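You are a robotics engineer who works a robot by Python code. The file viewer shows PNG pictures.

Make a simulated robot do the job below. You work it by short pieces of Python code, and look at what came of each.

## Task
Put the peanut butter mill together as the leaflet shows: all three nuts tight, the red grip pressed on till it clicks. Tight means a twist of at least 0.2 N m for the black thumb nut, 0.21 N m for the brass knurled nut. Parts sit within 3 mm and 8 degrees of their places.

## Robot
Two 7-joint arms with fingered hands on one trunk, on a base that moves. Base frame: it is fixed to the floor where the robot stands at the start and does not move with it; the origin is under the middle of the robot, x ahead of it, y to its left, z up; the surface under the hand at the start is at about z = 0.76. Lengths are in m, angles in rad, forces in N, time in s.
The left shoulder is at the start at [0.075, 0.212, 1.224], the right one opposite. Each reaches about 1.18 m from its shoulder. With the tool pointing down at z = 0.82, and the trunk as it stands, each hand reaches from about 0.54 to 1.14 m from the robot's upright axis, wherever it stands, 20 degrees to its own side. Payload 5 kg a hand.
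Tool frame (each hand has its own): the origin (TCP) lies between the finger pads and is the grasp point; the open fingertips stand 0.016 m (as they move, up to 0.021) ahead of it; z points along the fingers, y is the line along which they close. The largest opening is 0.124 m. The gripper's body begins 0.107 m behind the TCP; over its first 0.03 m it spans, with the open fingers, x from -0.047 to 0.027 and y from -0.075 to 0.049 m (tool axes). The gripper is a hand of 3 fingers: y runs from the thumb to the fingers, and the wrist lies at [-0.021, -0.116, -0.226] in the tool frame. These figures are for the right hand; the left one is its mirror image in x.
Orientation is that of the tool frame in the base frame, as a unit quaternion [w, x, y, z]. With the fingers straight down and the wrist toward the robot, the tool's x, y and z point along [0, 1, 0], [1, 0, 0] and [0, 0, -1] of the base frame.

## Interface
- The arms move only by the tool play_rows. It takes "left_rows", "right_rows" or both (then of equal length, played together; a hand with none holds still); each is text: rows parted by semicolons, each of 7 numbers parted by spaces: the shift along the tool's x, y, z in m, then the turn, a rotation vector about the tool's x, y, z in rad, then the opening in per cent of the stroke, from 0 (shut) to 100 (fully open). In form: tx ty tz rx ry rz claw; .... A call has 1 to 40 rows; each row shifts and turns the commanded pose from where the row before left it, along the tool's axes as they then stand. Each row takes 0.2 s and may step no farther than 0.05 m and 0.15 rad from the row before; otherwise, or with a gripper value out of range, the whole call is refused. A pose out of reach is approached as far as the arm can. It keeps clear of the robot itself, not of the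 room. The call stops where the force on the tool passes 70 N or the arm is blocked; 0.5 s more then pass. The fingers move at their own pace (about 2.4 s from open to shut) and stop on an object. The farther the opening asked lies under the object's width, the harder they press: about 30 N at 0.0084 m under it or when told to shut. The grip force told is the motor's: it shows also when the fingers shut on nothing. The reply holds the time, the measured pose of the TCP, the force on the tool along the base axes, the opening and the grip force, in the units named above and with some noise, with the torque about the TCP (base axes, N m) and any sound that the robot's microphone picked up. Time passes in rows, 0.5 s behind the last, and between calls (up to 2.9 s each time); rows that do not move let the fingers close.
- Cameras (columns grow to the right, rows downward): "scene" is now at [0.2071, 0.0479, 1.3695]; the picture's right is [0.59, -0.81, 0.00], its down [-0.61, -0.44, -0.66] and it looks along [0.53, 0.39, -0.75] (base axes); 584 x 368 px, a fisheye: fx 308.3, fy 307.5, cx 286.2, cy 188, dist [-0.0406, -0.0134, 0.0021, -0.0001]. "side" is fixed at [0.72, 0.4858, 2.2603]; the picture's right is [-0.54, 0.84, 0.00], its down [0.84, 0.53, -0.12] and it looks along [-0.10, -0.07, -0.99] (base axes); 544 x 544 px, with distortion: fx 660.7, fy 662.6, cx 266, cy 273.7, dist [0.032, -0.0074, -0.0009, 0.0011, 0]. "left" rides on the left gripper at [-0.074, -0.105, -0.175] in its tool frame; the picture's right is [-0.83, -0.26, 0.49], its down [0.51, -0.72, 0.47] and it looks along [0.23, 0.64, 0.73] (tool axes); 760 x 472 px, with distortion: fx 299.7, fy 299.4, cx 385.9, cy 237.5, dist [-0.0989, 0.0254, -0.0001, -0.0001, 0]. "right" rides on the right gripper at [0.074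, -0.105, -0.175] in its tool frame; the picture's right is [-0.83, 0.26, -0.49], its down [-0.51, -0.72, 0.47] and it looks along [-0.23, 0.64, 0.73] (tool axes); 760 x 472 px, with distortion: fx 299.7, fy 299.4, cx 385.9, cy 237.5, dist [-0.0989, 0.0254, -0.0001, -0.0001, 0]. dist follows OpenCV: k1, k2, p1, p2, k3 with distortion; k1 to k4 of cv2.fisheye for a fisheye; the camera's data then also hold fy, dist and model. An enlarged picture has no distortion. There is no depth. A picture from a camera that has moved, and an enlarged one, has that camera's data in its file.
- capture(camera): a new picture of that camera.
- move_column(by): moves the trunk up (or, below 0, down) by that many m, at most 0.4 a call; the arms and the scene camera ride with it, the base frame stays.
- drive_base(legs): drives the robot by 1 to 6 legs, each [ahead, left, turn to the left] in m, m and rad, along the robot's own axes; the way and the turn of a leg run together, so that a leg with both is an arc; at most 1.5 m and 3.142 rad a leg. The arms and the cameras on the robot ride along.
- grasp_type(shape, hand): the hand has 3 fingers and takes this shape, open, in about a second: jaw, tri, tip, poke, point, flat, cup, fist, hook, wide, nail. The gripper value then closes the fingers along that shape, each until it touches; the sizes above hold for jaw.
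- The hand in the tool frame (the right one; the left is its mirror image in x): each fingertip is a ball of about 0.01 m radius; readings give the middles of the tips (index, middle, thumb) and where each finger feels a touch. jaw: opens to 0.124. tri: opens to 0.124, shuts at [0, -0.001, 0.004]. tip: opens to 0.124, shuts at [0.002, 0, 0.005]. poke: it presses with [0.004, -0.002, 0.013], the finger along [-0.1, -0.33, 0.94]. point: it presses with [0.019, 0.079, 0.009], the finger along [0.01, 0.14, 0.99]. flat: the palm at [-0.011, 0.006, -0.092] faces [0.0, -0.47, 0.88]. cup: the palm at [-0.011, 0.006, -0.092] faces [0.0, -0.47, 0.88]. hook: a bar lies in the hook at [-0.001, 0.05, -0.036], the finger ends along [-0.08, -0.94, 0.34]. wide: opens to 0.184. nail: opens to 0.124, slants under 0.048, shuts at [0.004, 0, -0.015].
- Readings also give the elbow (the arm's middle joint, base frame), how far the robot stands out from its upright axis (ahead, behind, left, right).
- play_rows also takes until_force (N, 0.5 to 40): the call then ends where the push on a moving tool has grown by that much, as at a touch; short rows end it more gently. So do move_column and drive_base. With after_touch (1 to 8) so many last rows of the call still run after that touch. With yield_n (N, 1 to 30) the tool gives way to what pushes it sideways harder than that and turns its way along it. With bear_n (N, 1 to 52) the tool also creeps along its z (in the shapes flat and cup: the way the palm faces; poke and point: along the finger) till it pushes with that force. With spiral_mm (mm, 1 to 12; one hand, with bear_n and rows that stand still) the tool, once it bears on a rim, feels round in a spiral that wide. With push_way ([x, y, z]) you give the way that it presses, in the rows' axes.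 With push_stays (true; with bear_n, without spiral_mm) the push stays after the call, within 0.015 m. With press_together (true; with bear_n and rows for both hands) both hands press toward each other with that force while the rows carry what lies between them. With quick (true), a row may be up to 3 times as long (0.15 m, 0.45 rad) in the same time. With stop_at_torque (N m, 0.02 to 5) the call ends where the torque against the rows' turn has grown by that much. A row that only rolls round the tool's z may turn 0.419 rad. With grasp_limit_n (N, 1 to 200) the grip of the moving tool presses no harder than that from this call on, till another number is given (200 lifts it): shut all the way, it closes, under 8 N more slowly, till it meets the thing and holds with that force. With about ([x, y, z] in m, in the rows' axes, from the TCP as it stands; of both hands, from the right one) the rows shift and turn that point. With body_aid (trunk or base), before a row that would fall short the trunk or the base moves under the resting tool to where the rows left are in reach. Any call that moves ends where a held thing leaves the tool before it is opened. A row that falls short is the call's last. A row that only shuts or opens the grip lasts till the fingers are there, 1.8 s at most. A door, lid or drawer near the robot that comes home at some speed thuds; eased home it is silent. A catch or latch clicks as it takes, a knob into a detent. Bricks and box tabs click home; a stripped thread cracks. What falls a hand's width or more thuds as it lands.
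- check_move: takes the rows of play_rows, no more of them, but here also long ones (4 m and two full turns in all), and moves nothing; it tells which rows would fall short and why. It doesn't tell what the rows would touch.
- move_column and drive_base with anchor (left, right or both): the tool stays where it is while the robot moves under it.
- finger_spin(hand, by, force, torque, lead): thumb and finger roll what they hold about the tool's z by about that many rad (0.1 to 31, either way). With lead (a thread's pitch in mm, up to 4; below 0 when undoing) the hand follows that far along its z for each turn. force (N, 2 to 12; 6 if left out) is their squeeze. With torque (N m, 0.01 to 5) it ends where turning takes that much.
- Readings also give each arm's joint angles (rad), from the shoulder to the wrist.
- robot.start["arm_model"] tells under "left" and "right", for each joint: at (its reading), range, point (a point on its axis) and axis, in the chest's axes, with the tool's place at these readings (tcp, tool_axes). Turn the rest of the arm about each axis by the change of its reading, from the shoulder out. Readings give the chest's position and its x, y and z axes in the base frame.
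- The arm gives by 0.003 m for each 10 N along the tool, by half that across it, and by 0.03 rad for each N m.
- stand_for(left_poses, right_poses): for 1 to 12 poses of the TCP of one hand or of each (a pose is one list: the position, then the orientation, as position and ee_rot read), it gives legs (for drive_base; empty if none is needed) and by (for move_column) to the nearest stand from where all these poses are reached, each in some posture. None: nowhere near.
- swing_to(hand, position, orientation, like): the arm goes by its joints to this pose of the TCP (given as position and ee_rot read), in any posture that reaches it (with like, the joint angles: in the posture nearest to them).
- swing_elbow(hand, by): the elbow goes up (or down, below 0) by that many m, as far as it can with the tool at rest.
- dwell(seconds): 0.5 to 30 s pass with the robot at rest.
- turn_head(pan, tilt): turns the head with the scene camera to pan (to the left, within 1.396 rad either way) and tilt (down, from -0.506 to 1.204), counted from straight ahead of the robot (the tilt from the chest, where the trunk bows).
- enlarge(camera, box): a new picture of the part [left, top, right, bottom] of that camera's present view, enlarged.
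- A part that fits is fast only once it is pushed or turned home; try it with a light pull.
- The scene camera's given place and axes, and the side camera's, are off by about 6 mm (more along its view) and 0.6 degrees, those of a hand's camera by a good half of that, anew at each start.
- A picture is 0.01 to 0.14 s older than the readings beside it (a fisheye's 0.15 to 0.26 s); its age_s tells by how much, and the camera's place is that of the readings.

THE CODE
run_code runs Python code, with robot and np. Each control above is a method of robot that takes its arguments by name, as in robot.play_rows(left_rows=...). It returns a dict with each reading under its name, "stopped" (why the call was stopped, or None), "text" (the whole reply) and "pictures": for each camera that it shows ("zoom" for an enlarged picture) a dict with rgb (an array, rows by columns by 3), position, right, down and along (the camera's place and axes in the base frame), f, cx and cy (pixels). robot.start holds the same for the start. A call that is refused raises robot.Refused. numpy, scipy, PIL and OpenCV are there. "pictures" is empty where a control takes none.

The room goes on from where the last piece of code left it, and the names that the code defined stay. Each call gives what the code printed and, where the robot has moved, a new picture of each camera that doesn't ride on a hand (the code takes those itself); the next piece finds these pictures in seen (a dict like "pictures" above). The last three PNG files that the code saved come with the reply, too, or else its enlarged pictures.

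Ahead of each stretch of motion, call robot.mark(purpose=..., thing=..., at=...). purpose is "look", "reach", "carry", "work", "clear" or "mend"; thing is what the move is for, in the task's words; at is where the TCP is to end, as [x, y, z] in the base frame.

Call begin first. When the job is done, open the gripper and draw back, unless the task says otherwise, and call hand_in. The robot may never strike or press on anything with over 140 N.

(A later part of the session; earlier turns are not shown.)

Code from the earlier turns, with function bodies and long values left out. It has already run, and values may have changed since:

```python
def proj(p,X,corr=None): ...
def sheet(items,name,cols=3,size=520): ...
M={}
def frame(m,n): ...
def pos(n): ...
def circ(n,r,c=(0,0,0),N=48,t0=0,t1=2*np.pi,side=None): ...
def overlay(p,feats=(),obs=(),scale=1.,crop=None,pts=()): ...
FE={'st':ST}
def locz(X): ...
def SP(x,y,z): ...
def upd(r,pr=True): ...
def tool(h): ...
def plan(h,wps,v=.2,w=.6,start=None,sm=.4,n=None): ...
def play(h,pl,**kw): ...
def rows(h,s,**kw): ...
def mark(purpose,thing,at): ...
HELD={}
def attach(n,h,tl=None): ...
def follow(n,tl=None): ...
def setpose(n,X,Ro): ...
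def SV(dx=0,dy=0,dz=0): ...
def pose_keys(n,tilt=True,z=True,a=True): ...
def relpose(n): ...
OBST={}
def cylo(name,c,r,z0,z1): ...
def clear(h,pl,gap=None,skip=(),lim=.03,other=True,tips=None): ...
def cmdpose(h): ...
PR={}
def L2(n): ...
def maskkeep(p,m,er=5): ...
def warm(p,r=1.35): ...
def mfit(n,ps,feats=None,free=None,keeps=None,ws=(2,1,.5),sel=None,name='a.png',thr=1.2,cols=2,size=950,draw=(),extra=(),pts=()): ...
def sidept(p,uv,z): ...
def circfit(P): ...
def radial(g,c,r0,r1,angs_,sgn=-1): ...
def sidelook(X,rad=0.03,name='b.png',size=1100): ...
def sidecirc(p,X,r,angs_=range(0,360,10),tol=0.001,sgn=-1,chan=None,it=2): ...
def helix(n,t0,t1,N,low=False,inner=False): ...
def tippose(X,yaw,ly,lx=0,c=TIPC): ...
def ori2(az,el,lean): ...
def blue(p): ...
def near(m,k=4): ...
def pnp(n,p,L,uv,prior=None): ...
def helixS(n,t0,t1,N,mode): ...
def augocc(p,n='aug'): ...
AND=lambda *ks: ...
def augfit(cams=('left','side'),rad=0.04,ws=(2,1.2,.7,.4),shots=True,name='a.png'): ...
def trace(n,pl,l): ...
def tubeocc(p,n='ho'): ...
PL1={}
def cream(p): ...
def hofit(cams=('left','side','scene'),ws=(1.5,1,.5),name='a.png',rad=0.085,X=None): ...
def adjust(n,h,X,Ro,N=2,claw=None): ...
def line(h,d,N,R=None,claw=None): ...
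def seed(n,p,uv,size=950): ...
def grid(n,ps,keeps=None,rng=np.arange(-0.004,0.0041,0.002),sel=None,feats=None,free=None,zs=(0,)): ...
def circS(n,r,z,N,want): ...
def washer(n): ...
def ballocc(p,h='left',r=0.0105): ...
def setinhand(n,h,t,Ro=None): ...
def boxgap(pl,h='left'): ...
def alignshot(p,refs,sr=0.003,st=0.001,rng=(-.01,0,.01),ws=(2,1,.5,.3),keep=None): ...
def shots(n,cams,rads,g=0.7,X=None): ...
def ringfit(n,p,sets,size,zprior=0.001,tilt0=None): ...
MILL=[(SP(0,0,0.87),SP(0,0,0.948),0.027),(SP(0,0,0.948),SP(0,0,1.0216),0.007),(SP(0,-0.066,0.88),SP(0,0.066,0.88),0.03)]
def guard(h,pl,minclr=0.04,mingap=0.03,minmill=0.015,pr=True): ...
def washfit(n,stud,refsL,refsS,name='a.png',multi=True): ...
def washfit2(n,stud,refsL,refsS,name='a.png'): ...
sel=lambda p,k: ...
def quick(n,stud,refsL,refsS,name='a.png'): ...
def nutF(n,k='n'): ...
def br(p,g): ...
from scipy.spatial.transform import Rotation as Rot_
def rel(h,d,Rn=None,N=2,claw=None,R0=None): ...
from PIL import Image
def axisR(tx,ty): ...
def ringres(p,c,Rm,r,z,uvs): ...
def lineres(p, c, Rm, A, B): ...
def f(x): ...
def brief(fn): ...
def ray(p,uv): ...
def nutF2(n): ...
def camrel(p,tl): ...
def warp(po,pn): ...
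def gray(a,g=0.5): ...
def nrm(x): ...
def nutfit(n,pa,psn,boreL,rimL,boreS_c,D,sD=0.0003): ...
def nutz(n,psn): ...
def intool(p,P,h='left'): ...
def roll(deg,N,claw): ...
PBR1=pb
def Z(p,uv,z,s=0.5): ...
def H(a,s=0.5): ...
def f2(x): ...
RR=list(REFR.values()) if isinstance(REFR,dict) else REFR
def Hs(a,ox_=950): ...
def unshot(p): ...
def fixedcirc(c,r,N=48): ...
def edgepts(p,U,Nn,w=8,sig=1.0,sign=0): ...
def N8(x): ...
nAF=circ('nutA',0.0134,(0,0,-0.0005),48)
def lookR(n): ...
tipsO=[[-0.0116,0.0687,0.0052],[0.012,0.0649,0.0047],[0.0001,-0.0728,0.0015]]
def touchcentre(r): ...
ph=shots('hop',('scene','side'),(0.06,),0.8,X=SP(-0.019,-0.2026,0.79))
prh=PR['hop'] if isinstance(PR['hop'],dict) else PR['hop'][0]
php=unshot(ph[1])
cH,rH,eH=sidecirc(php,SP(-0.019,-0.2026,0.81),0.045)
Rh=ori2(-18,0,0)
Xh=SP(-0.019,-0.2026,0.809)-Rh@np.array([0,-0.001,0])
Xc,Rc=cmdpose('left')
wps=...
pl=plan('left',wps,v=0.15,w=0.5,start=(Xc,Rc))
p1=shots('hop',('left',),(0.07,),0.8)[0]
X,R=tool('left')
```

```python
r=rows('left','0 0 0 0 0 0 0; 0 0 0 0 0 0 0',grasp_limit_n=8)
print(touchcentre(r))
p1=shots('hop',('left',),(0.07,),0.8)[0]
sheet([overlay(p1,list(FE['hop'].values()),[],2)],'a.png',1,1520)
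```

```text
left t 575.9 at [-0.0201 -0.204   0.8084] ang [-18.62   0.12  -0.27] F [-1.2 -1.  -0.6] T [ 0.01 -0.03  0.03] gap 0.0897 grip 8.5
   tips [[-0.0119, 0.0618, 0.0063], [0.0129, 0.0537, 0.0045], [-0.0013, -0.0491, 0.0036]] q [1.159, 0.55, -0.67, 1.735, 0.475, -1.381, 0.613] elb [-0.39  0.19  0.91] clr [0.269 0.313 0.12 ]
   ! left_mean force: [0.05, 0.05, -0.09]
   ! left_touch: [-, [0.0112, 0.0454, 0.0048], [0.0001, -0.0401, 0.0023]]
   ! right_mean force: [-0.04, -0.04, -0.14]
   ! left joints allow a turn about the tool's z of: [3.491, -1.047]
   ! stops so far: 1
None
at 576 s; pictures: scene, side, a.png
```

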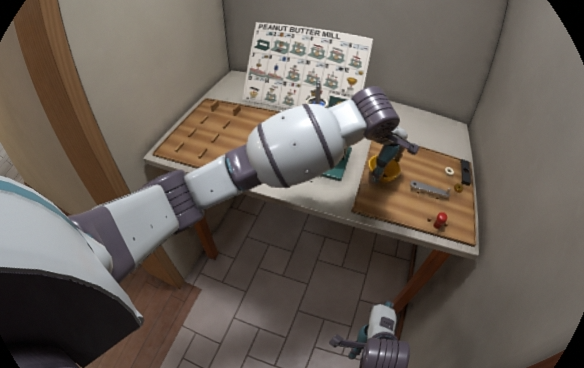

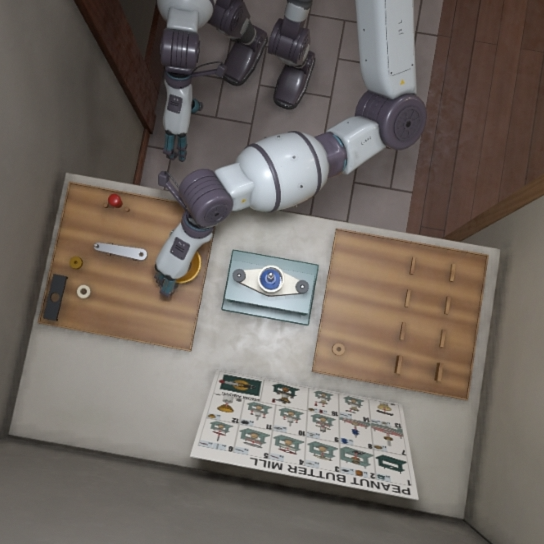

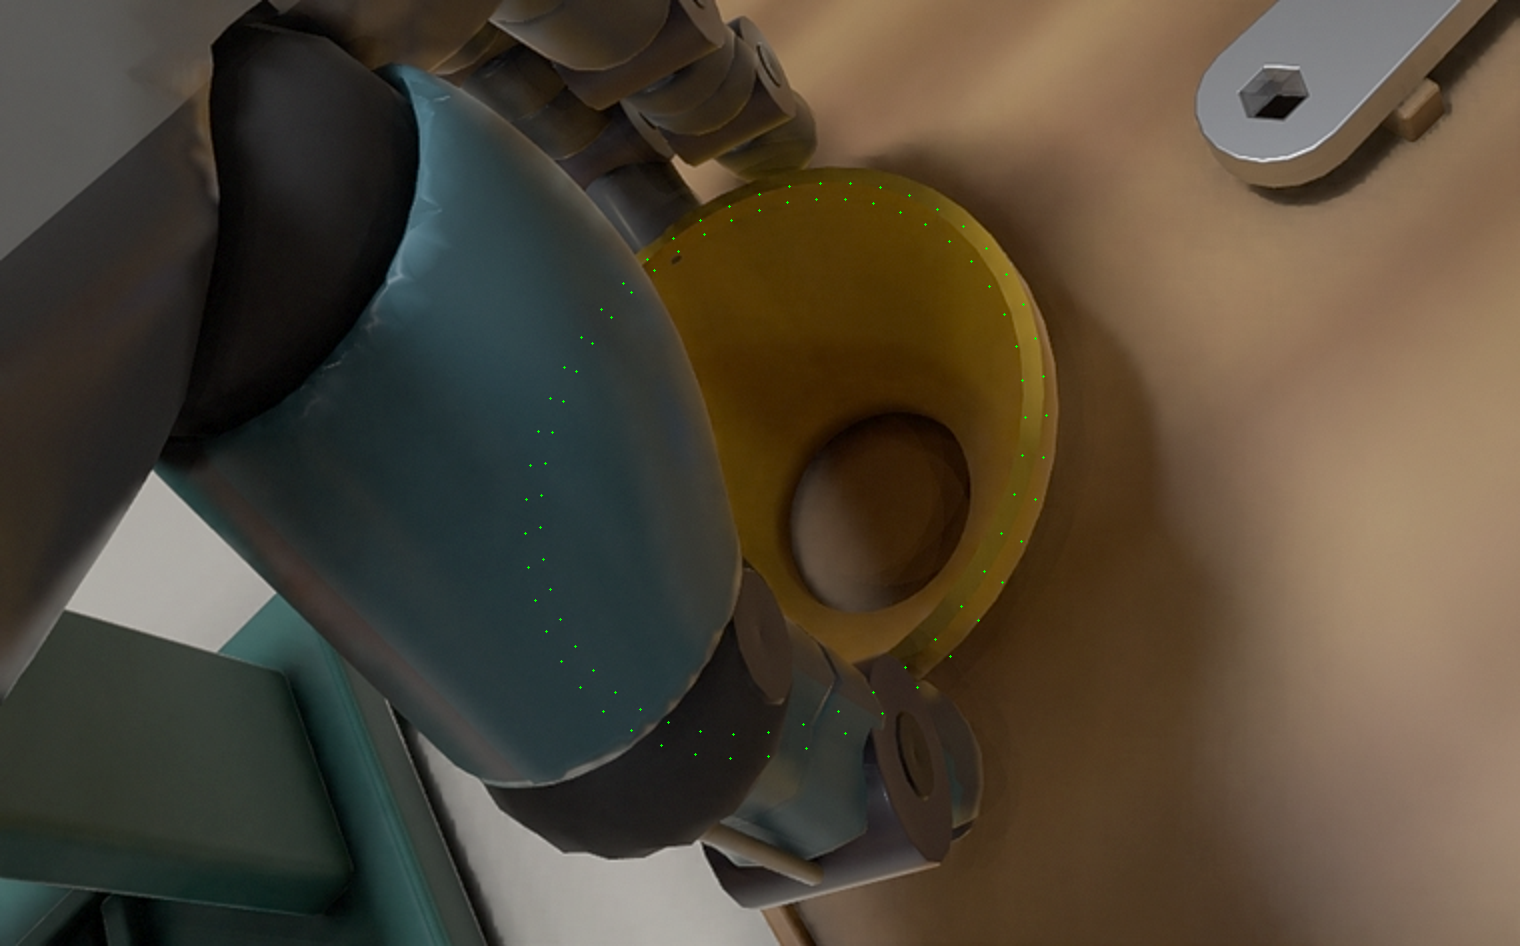

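```python
r=rows('left','0 0 0 0 0 0 0; 0 0 0 0 0 0 0; 0 0 0 0 0 0 0',grasp_limit_n=14)
print(touchcentre(r))
p1=shots('hop',('left',),(0.07,),0.8)[0]
sheet([overlay(p1,list(FE['hop'].values()),[],2)],'a.png',1,1520)
```

```text
left t 576.6 at [-0.0201 -0.204   0.8083] ang [-18.63   0.13  -0.28] F [ 0.2 -0.7 -0.5] T [ 0.04 -0.01  0.02] gap 0.088 grip 14.0
   tips [[-0.0125, 0.058, 0.008], [0.012, 0.0537, 0.0055], [-0.0009, -0.0467, 0.0045]] q [1.159, 0.55, -0.67, 1.735, 0.475, -1.381, 0.613] elb [-0.39  0.19  0.91] clr [0.269 0.313 0.12 ]
   ! left_mean force: [-0.36, -0.2, -0.1]
   ! left_touch: [-, [0.0119, 0.0471, 0.0037], [-0.0002, -0.0386, 0.0035]]
   ! right_mean force: [-0.17, 0.08, 0.25]
   ! left joints allow a turn about the tool's z of: [3.491, -1.047]
   ! stops so far: 1
None
at 577 s; pictures: scene, side, a.png
```

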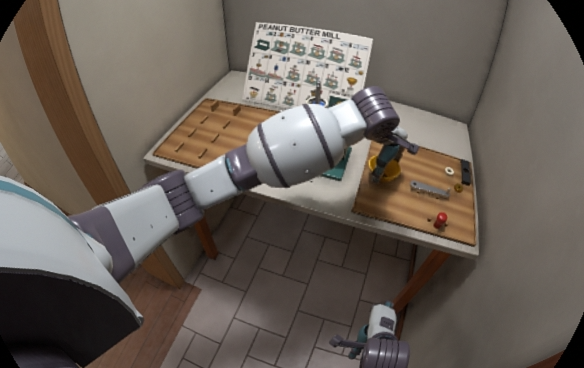

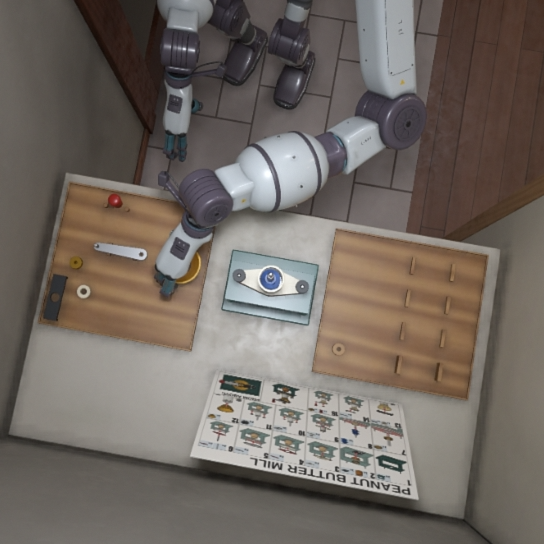

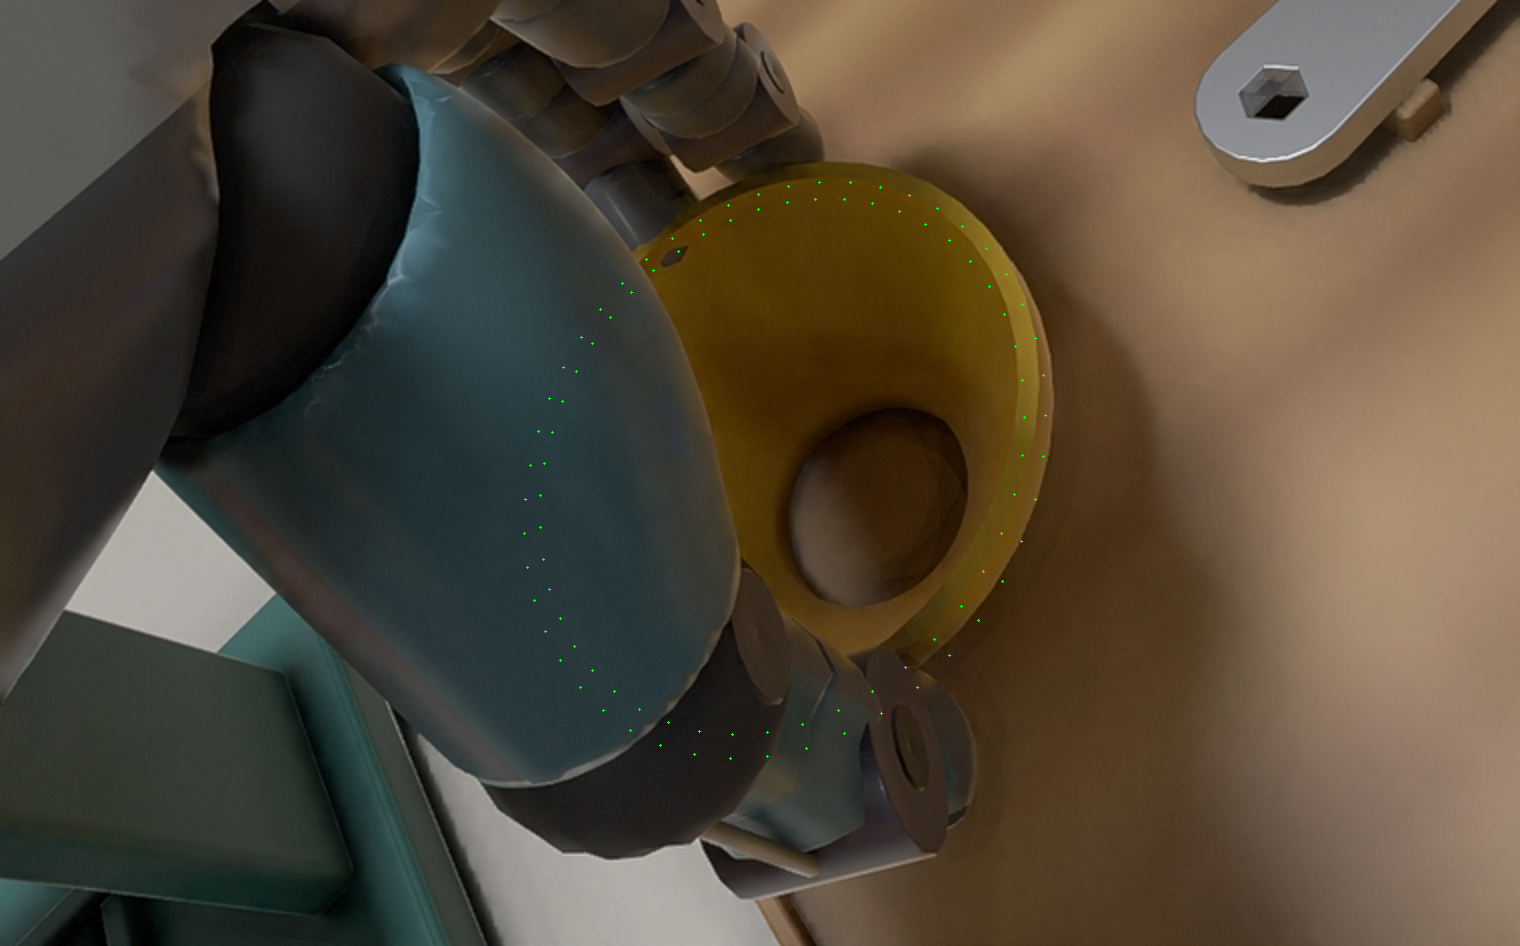

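```python
OBST.pop('hop',None); OBST.pop('hop2',None)
setinhand('hop','left',(0.0005,0.0045,-0.001),Ro=np.eye(3))
mark('carry','hopper',SP(0,0,0.99))
r=rows('left','; '.join(rel('left',[0,0,0.004],N=1)+rel('left',[0,0,0.024],N=2)+['0 0 0 0 0 0 0']))
follow('hop')
FE['hop']={'ro':circ('hop',0.045,(0,0,0),72),'ri':circ('hop',0.042,(0,0,0),72),'bi':circ('hop',0.0187,(0,0,-0.0442),48)}
p1=shots('hop',('left',),(0.06,),0.7,X=pos('hop')+SV(0,-0.005,-0.01))[0]; p2=shots('hop',('scene',),(0.06,),0.7)[0]; p3=shots('hop',('side',),(0.06,),0.7)[0]
sheet([overlay(p,list(FE['hop'].values()),[],s_) for p,s_ in((p1,1.25),(p2,1.6),(p3,1.7))],'a.png',2,950)
```

```text
left t 577.6 at [-0.02   -0.2023  0.8355] ang [-18.73   0.16  -0.19] F [-0.3  0.3  0.5] T [-0.04  0.02  0.  ] gap 0.0873 grip 13.5
   tips [[-0.0125, 0.058, 0.008], [0.012, 0.0537, 0.0055], [-0.0009, -0.0467, 0.0045]] q [1.183, 0.553, -0.656, 1.759, 0.494, -1.428, 0.611] elb [-0.38  0.19  0.92] clr [0.268 0.314 0.134]
   ! left_touch: [-, [0.0117, 0.0463, 0.0043], [0.0003, -0.0394, 0.0028]]
   ! left joints allow a turn about the tool's z of: [3.491, -1.047]
   ! stops so far: 1
at 578 s; pictures: scene, side, a.png
```

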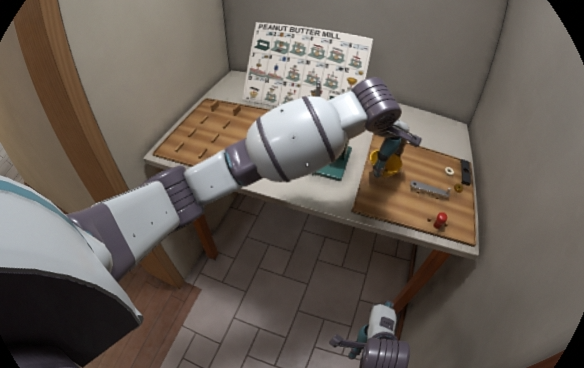

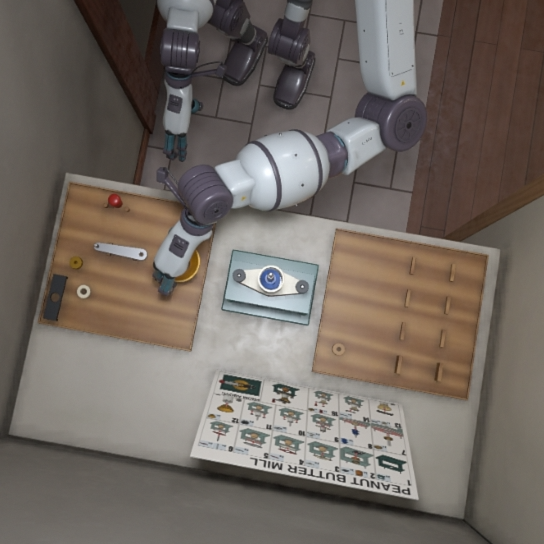

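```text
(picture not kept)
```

```python
res=mfit('hop',[p1,p3],free=pose_keys('hop',tilt=False,z=True,a=False),sel=lambda p,k:k in('ro','ri'),ws=(1.5,1,0.5),cols=2,size=950)
X,R=tool('left'); print(R.T@(pos('hop')-X))
setinhand('hop','left',(0.0008,0.005,-0.0005),Ro=np.eye(3))
tH=HELD['hop'][2]
Rh=ori2(-18.6,-0.2,0.15)
def at(x,y,z): return SP(x,y,z)-Rh@tH
wps=[(at(-0.014,-0.17,1.0),Rh),(at(-0.005,-0.085,1.088),Rh),(at(0,-0.002,1.09),Rh,{'v':0.12}),(at(0,0.0005,1.04),Rh,{'v':0.1}),(at(0.0002,0.001,0.998),Rh,{'v':0.06})]
pl=plan('left',wps,v=0.18,w=0.5,start=cmdpose('left'),sm=0.3)
guard('left',pl); print(boxgap(pl))
for Xi,Ri in pl[1]:
    c=locz(Xi+Ri@tH); rr=np.hypot(c[0],c[1]); dz=1.0216-(c[2]-0.0442)
    print(np.round(c,3),'r %.1f'%(rr*1e3),'shaft above hopper bottom %.1f'%(dz*1e3))
```

```text
res 3.06 n 103
hop at [-0.0148 -0.2035  0.8364] yaw -23.14 top leans (x,y) deg [-0.08  0.06]
[ 0.0005  0.0053 -0.001 ]
guard: rows 20 clr [0.153 0.316 0.142] armgap 0.295 mill 0.105(row 1) margin 0.26(j6) err 0.0000 q [ 1.21  0.84 -0.35  1.86  0.84 -1.56  0.4 ]
[np.float64(83.5), np.float64(-7.0)]
Traceback (most recent call last):
  File "code316", line 10, in <module>
    for Xi,Ri in pl[1]:
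        ^^^^^
ValueError: too many values to unpack (expected 2)
at 578 s; pictures: scene, side, a.png
```

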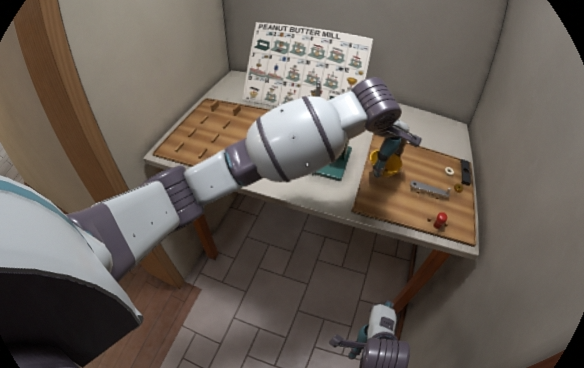

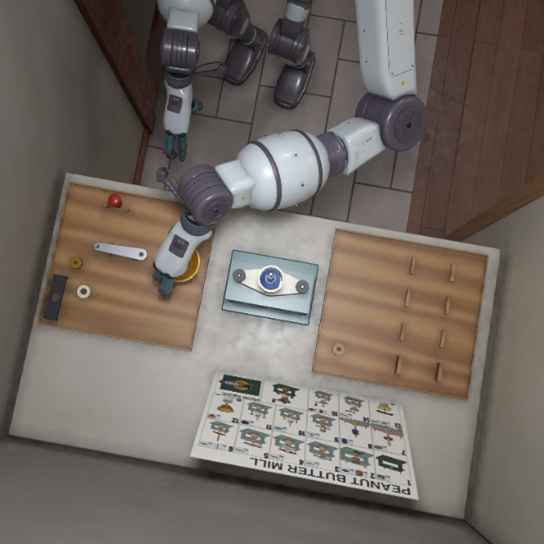

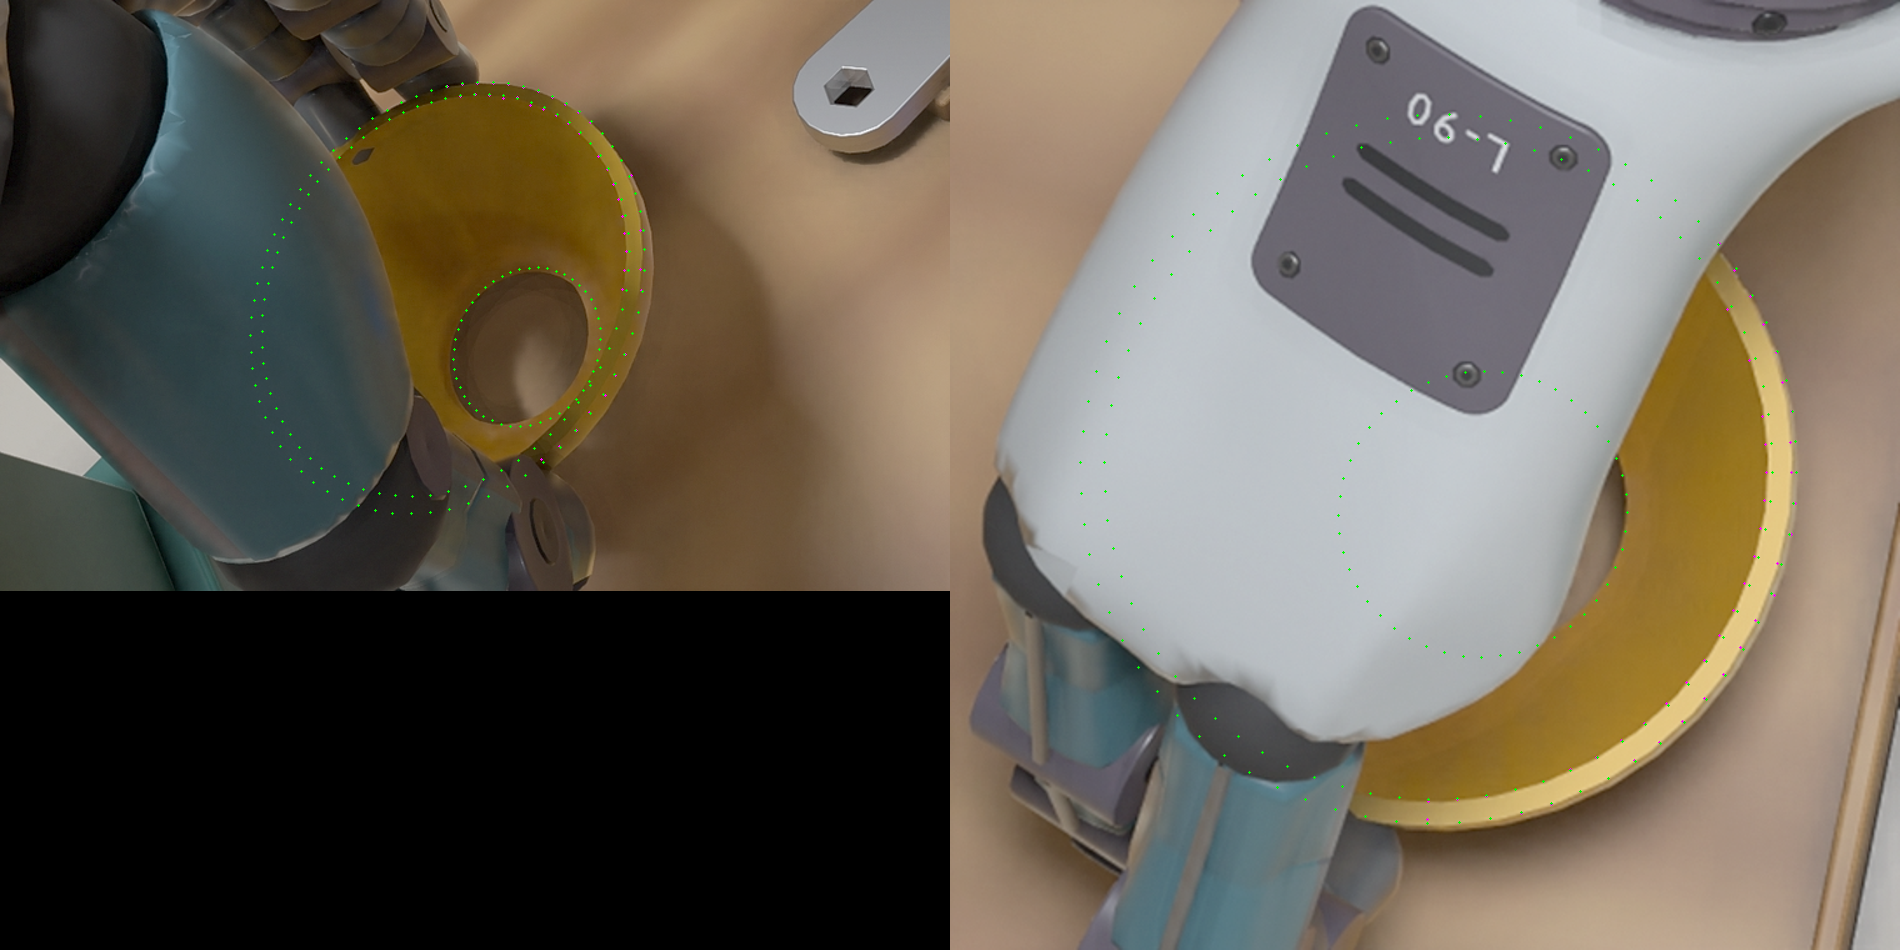

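```python
for e in pl[1]:
    Xi,Ri=e[0],e[1]
    c=locz(Xi+Ri@tH); rr=np.hypot(c[0],c[1]); dz=1.0216-(c[2]-0.0442)
    print(np.round(c,3),'r %.1f'%(rr*1e3),'shaft above hopper bottom %.1f'%(dz*1e3))
```

```text
[-0.014 -0.201  0.85 ] r 201.3 shaft above hopper bottom 215.5
[-0.014 -0.194  0.881] r 195.0 shaft above hopper bottom 184.6
[-0.014 -0.188  0.915] r 188.0 shaft above hopper bottom 150.8
[-0.014 -0.181  0.949] r 181.1 shaft above hopper bottom 117.1
[-0.014 -0.173  0.982] r 173.8 shaft above hopper bottom 83.6
[-0.013 -0.158  1.011] r 158.9 shaft above hopper bottom 54.5
[-0.01  -0.136  1.036] r 135.9 shaft above hopper bottom 30.1
[-0.008 -0.112  1.06 ] r 112.5 shaft above hopper bottom 6.0
[-0.006 -0.089  1.081] r 89.1 shaft above hopper bottom -15.3
[-0.004 -0.066  1.088] r 66.1 shaft above hopper bottom -22.7
[-0.002 -0.043  1.089] r 43.3 shaft above hopper bottom -23.2
[-0.001 -0.02   1.09 ] r 20.5 shaft above hopper bottom -23.8
[-0.    -0.004  1.084] r 4.3 shaft above hopper bottom -18.6
[-0.    -0.001  1.068] r 0.9 shaft above hopper bottom -2.3
[0.   0.   1.05] r 0.0 shaft above hopper bottom 16.0
[0.    0.001 1.035] r 0.5 shaft above hopper bottom 31.0
[0.    0.001 1.023] r 0.7 shaft above hopper bottom 42.4
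[0.    0.001 1.012] r 0.8 shaft above hopper bottom 53.6
[0.    0.001 1.002] r 1.0 shaft above hopper bottom 63.8
[0.    0.001 0.998] r 1.0 shaft above hopper bottom 67.8
at 578 s; pictures: none, as the robot has not moved
```

```python
mark('carry','hopper',at(0.0002,0.001,0.998))
r=play('left',pl)
r=robot.dwell(seconds=0.5); upd(r,False)
follow('hop'); relpose('hop')
def hopshots():
    pL=unshot(shots('hop',('left',),(0.085,),0.7,X=SP(0,-0.01,0.955))[0])
    pS=unshot(shots('hop',('scene',),(0.06,),0.7,X=SP(0,0,0.96))[0])
    pD=unshot(shots('hop',('side',),(0.06,),0.7,X=SP(0,0,0.99))[0])
    return pL,pS,pD
p1,p2,p3=hopshots()
ringF=[FE['ho']['ro'],FE['ho']['ri']]
sheet([overlay(p,list(FE['hop'].values())+ringF+[nAF,circ('nutB',0.0134,(0,0,-0.0005),48)],[],s_) for p,s_ in((p1,1.25),(p2,1.6),(p3,1.7))],'a.png',2,950)
```

```text
left t 581.9 at [-0.0065  0.0019  0.9956] ang [-18.25   0.25  -0.1 ] F [-0.1 -0.9  0.2] T [0.02 0.01 0.04] gap 0.0889 grip 14.2
   tips [[-0.0125, 0.058, 0.008], [0.012, 0.0537, 0.0055], [-0.0005, -0.0473, 0.0043]] q [1.203, 0.845, -0.358, 1.864, 0.836, -1.553, 0.415] elb [-0.39  0.31  1.  ] clr [0.151 0.518 0.243]
   ! left_touch: [-, [0.0126, 0.0466, 0.0043], [0.0008, -0.0389, 0.0035]]
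   ! left joints allow a turn about the tool's z of: [3.316, -2.443]
   ! stops so far: 1
hop at [-0.0016  0.0012  0.9962] yaw -22.54 top leans (x,y) deg [-0.06  0.1 ]
at 582 s; pictures: scene, side, a.png
```

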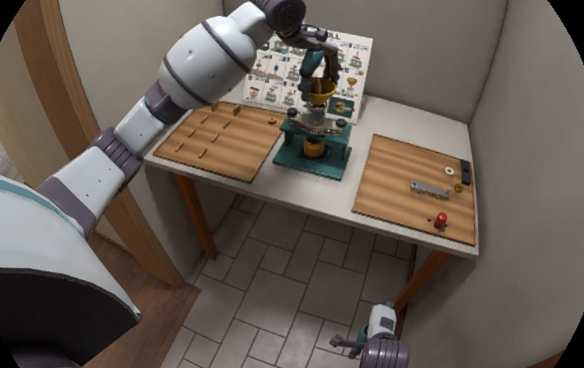

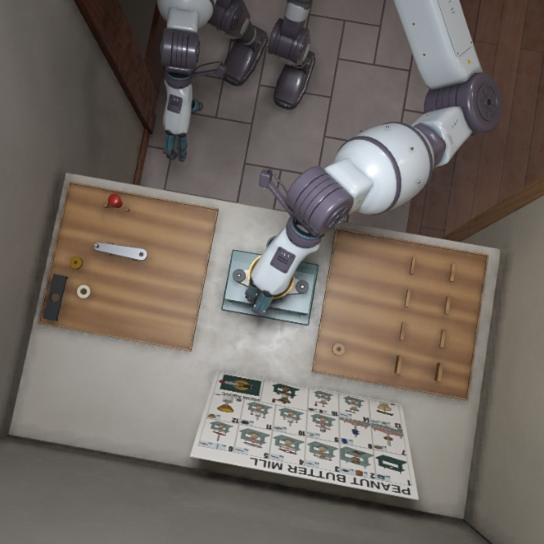

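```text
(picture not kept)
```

```python
nBF=circ('nutB',0.0134,(0,0,-0.0005),48)
alignshot(p1,RR[:3]+[nBF,FE['ho']['e2'],FE['ho']['e3']],0.003,0.003)
alignshot(p2,[nAF,nBF]+ringF[:1],0.001,0.0005,rng=(0,),ws=(1,0.6,0.5))
def yel(p):
    a=np.asarray(p['rgb']).astype(float); return (a[...,0]>a[...,2]*1.25+8)&(a[...,1]>a[...,2]*1.12+4)&(a[...,0]>60)
kp=[maskkeep(p,near(yel(p),6),1) if False else None for p in (p1,p2,p3)]
setpose('hop',SP(-0.0003,0.0012,0.998),frame(M,'hop')[0])
res=mfit('hop',[p1,p2,p3],free=pose_keys('hop',tilt=True,z=True,a=False),sel=lambda p,k:k in('ro','ri'),ws=(1.2,0.8,0.5),cols=2,size=950)
```

```text
align left support 74 of 118 [ 0.9  1.9 -0.8 -1.7 -0.6  0.1] res 0.43
align scene support 71 of 135 [-0.2 -0.2  0.7 -0.   0.3  0. ] res 1.12
res 1.41 n 175
hop at [-0.0002  0.0012  0.9983] yaw -22.54 top leans (x,y) deg [ 0.46 -1.66]
at 582 s; pictures: a.png
```

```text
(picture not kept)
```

```python
pz=shots('hop',('scene',),(0.035,),0.6,X=SP(0,0,0.95))[0]; pz['shot']=p2['shot']
c=proj(pz,SP(0,0,0.952)[None])[0]; ox,oy=int(c[0]-110),int(c[1]-70)
pl_=shots('hop',('left',),(0.03,),0.6,X=SP(0,0,0.955))[0]; pl_['shot']=p1['shot']
nk=[circ('hop',0.0205,(0,0,-0.0442),48)]
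sheet([overlay(pz,ringF+nk,[],4.3,[ox,oy,ox+220,oy+150]),overlay(pl_,ringF+[FE['hop']['bi']],[],1.25)],'a.png',2,950)
```

```text
at 582 s; pictures: a.png
```

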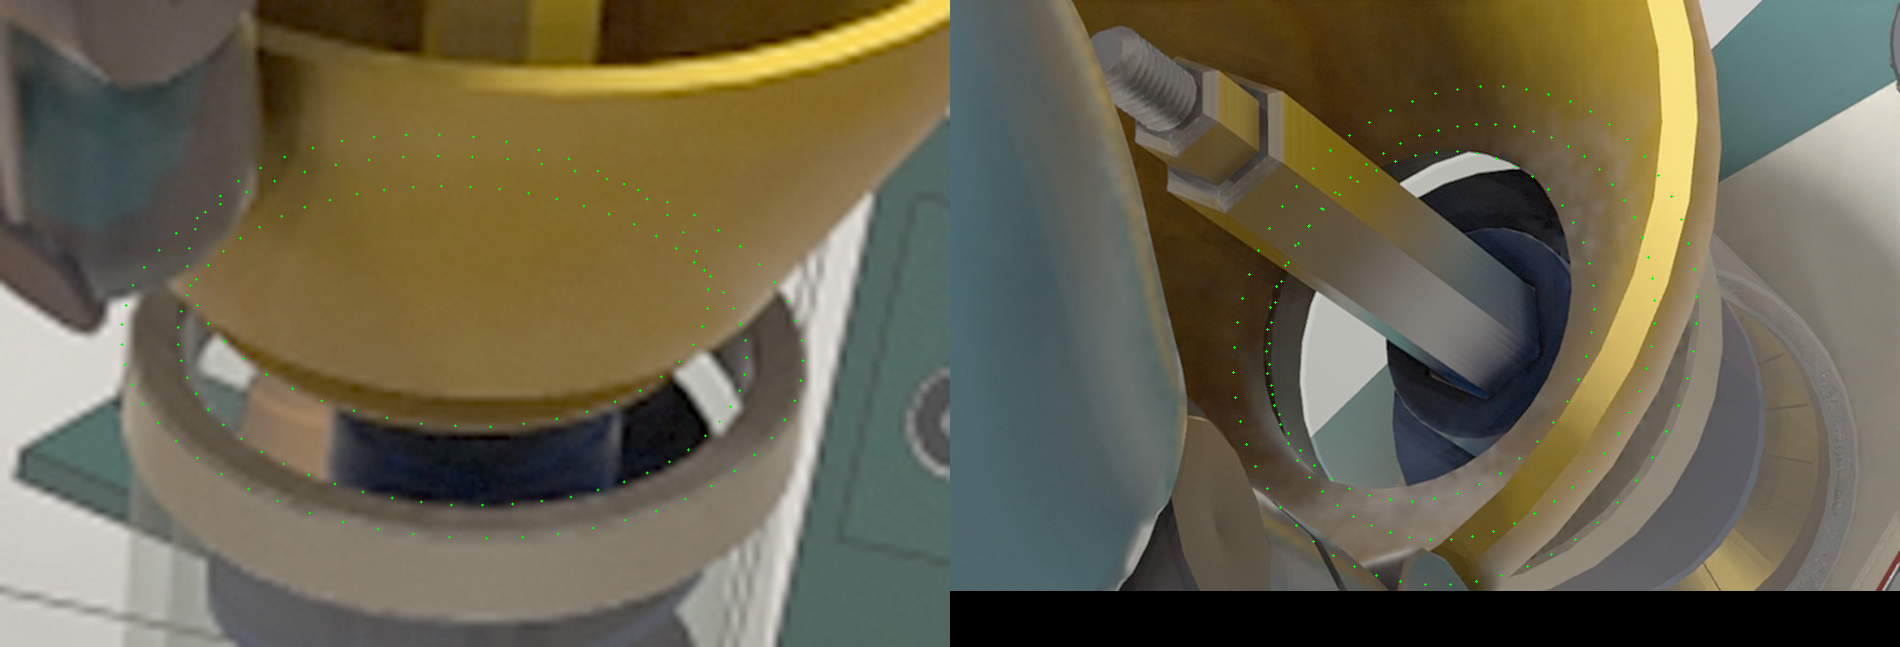

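```python
attach('hop','left')
def upright(n):
    Ro=frame(M,n)[0]; a=np.arctan2(Ro[1,0]-Ro[0,1],Ro[0,0]+Ro[1,1]); return Rot_.from_rotvec([0,0,a]).as_matrix()
rw,Rn=adjust('hop','left',SP(0.0002,0.0011,0.9945),upright('hop'),N=2)
mark('carry','hopper',at(0.0002,0.001,0.987))
z0=tool('left')[0][2]
rw2=['%.5f %.5f %.5f 0 0 0 0'%tuple(Rn.T@np.array([0,0,-0.0013]))]*10
r=rows('left','; '.join(rw+rw2),until_force=3)
print('went',z0-tool('left')[0][2])
follow('hop'); relpose('hop')
p1,p2,p3=hopshots()
alignshot(p1,RR[:3]+[nBF,FE['ho']['e2'],FE['ho']['e3']],0.003,0.003)
alignshot(p2,[nAF,nBF],0.001,0.0005,rng=(0,),ws=(1,0.6,0.5))
res=mfit('hop',[p1,p2,p3],free=pose_keys('hop',tilt=True,z=True,a=False),sel=lambda p,k:k in('ro','ri'),ws=(1.5,1.2,0.8,0.5),cols=2,size=950)
```

```text
left t 584.8 at [-0.0074  0.0022  0.9835] ang [-18.19   1.54   0.93] F [ 0.3 -0.2  1.1] T [-0.01  0.03  0.  ] gap 0.0889 grip 13.6
   tips [[-0.0125, 0.058, 0.008], [0.012, 0.0537, 0.0055], [-0.0005, -0.0473, 0.0043]] q [1.162, 0.848, -0.339, 1.871, 0.838, -1.51, 0.421] elb [-0.4   0.32  0.99] clr [0.151 0.523 0.24 ]
   ! left_touch: [-, [0.0122, 0.047, 0.0043], [0.0006, -0.0391, 0.0024]]
   ! left joints allow a turn about the tool's z of: [3.316, -2.443]
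   ! stops so far: 1
   ! stopped in row 10 (left hand): the force on the tool changed by as much as was asked; the commanded pose now lies on the row's line, as far along as the tool got
went 0.012217090060682723
hop at [-0.0011  0.0015  0.9861] yaw -22.50 top leans (x,y) deg [-0.11 -0.1 ]
align left support 72 of 116 [ 1.2  2.3 -0.  -1.1 -1.7  0. ] res 0.41
align scene support 60 of 96 [-0.2 -0.3  0.7 -0.   0.1  0. ] res 0.89
res 1.38 n 182
hop at [-0.0005  0.0005  0.9866] yaw -22.50 top leans (x,y) deg [-0.03 -0.08]
at 585 s; pictures: scene, side, a.png
```

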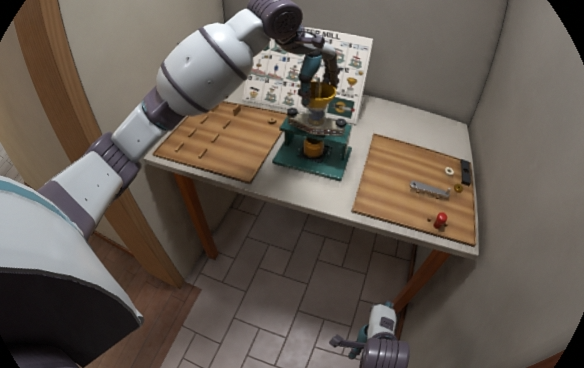

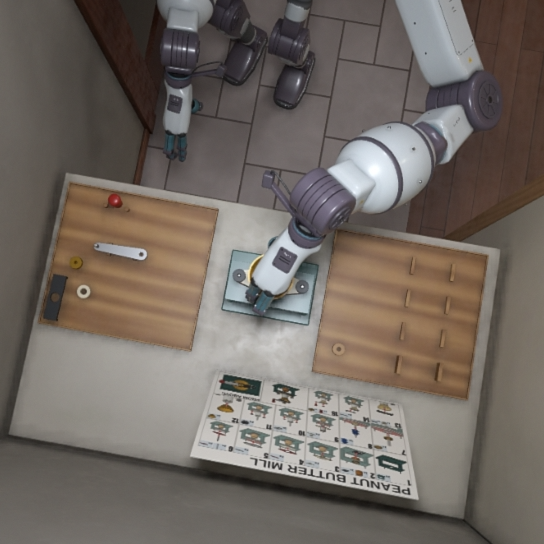

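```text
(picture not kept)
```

```python
mark('clear','hopper',SP(0,-0.05,1.07))
r=rows('left','0 0 0 0 0 0 92')
HELD.pop('hop',None)
Xc,Rc=cmdpose('left')
wps=[(Xc+SV(0,0,0.035),Rc,{'v':0.1,'claw':100}),(SP(0.0,-0.015,1.052),ori2(-16,0,3),{'v':0.12}),(SP(0.05,-0.2,1.04),ori2(-10,0,12),{'v':0.2})]
pl=plan('left',wps,v=0.18,w=0.5,start=(Xc,Rc))
cylo('hopOn',(-0.0003,0.0006),0.045,0.975,0.9866); cylo('hopOn2',(-0.0003,0.0006),0.036,0.948,0.975)
MILL.append((SP(0,0,0.95),SP(0,0,0.955),0.05))
guard('left',pl); clear('left',pl,gap=0.115,tips=tipsO)
print(Z(PBR1,(1400,12),0.7658),Z(PBR1,(900,0),0.7658),Z(PBR1,(612,275),0.7658),Z(PBR1,(590,262),0.769),Z(PBR1,(603,268),0.769))
```

```text
left t 586.4 at [-0.0074  0.0024  0.9834] ang [-18.18   1.55   0.93] F [-0.4  0.4 -0.8] T [ 0.06 -0.02  0.04] gap 0.1163 grip 0.2
   tips [[-0.0121, 0.0695, 0.0054], [0.0119, 0.0666, 0.0048], [-0.0004, -0.0679, 0.0043]] q [1.162, 0.848, -0.339, 1.871, 0.838, -1.51, 0.421] elb [-0.4   0.32  0.99] clr [0.15  0.523 0.24 ]
   ! left_mean force: [-0.16, 0.19, 0.1]
   ! right_mean force: [-0.17, -0.05, 0.0]
   ! left joints allow a turn about the tool's z of: [3.316, -2.443]
   ! stops so far: 1
guard: rows 11 clr [0.15  0.345 0.203] armgap 0.362 mill 0.105(row 1) margin 0.36(j6) err 0.0000 q [ 1.45  0.5  -0.51  1.64  0.67 -1.6   0.68]
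clear: hopOn 5.6 mm (row 1), hopOn2 17.0 mm (row 1)
[ 0.0607 -0.4962  0.7658] [ 0.134  -0.4949  0.7658] [ 0.1686 -0.4432  0.7658] [ 0.1711 -0.4436  0.769 ] [ 0.1683 -0.443   0.769 ]
at 586 s; pictures: scene, side
```

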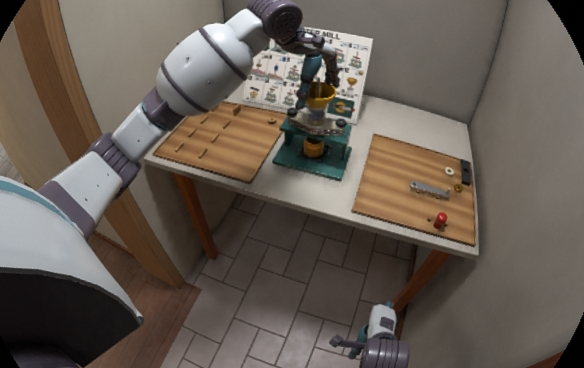

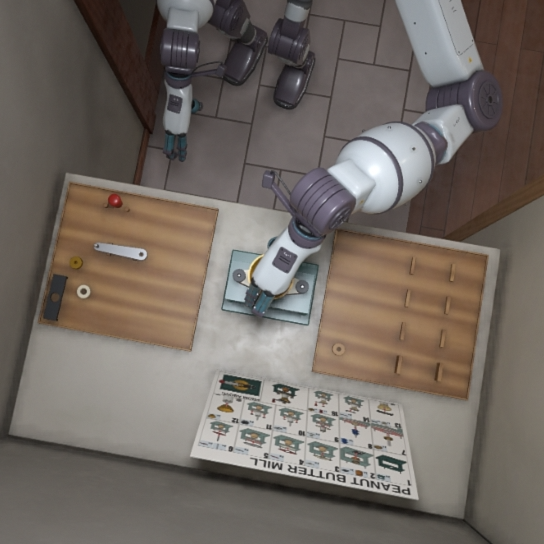

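```python
e=robot.enlarge(camera='scene',box=[243,72,303,112])['pictures']['zoom']
a=np.asarray(e['rgb']).astype(np.uint8); Image.fromarray(a).resize((a.shape[1]*2,a.shape[0]*2),Image.LANCZOS).save('a.png')
def P_(x): return x if isinstance(x,dict) else x[0]
sheet([overlay(P_(PR['bush']),[],[],1.25),overlay(P_(PR['bridge']),[],[],1.25),overlay(P_(PL1['bush']),[],[],1.25),overlay(P_(PL1['bridge']),[],[],1.25)],'b.png',2,950)
```

```text
at 586 s; pictures: a.png, b.png
```

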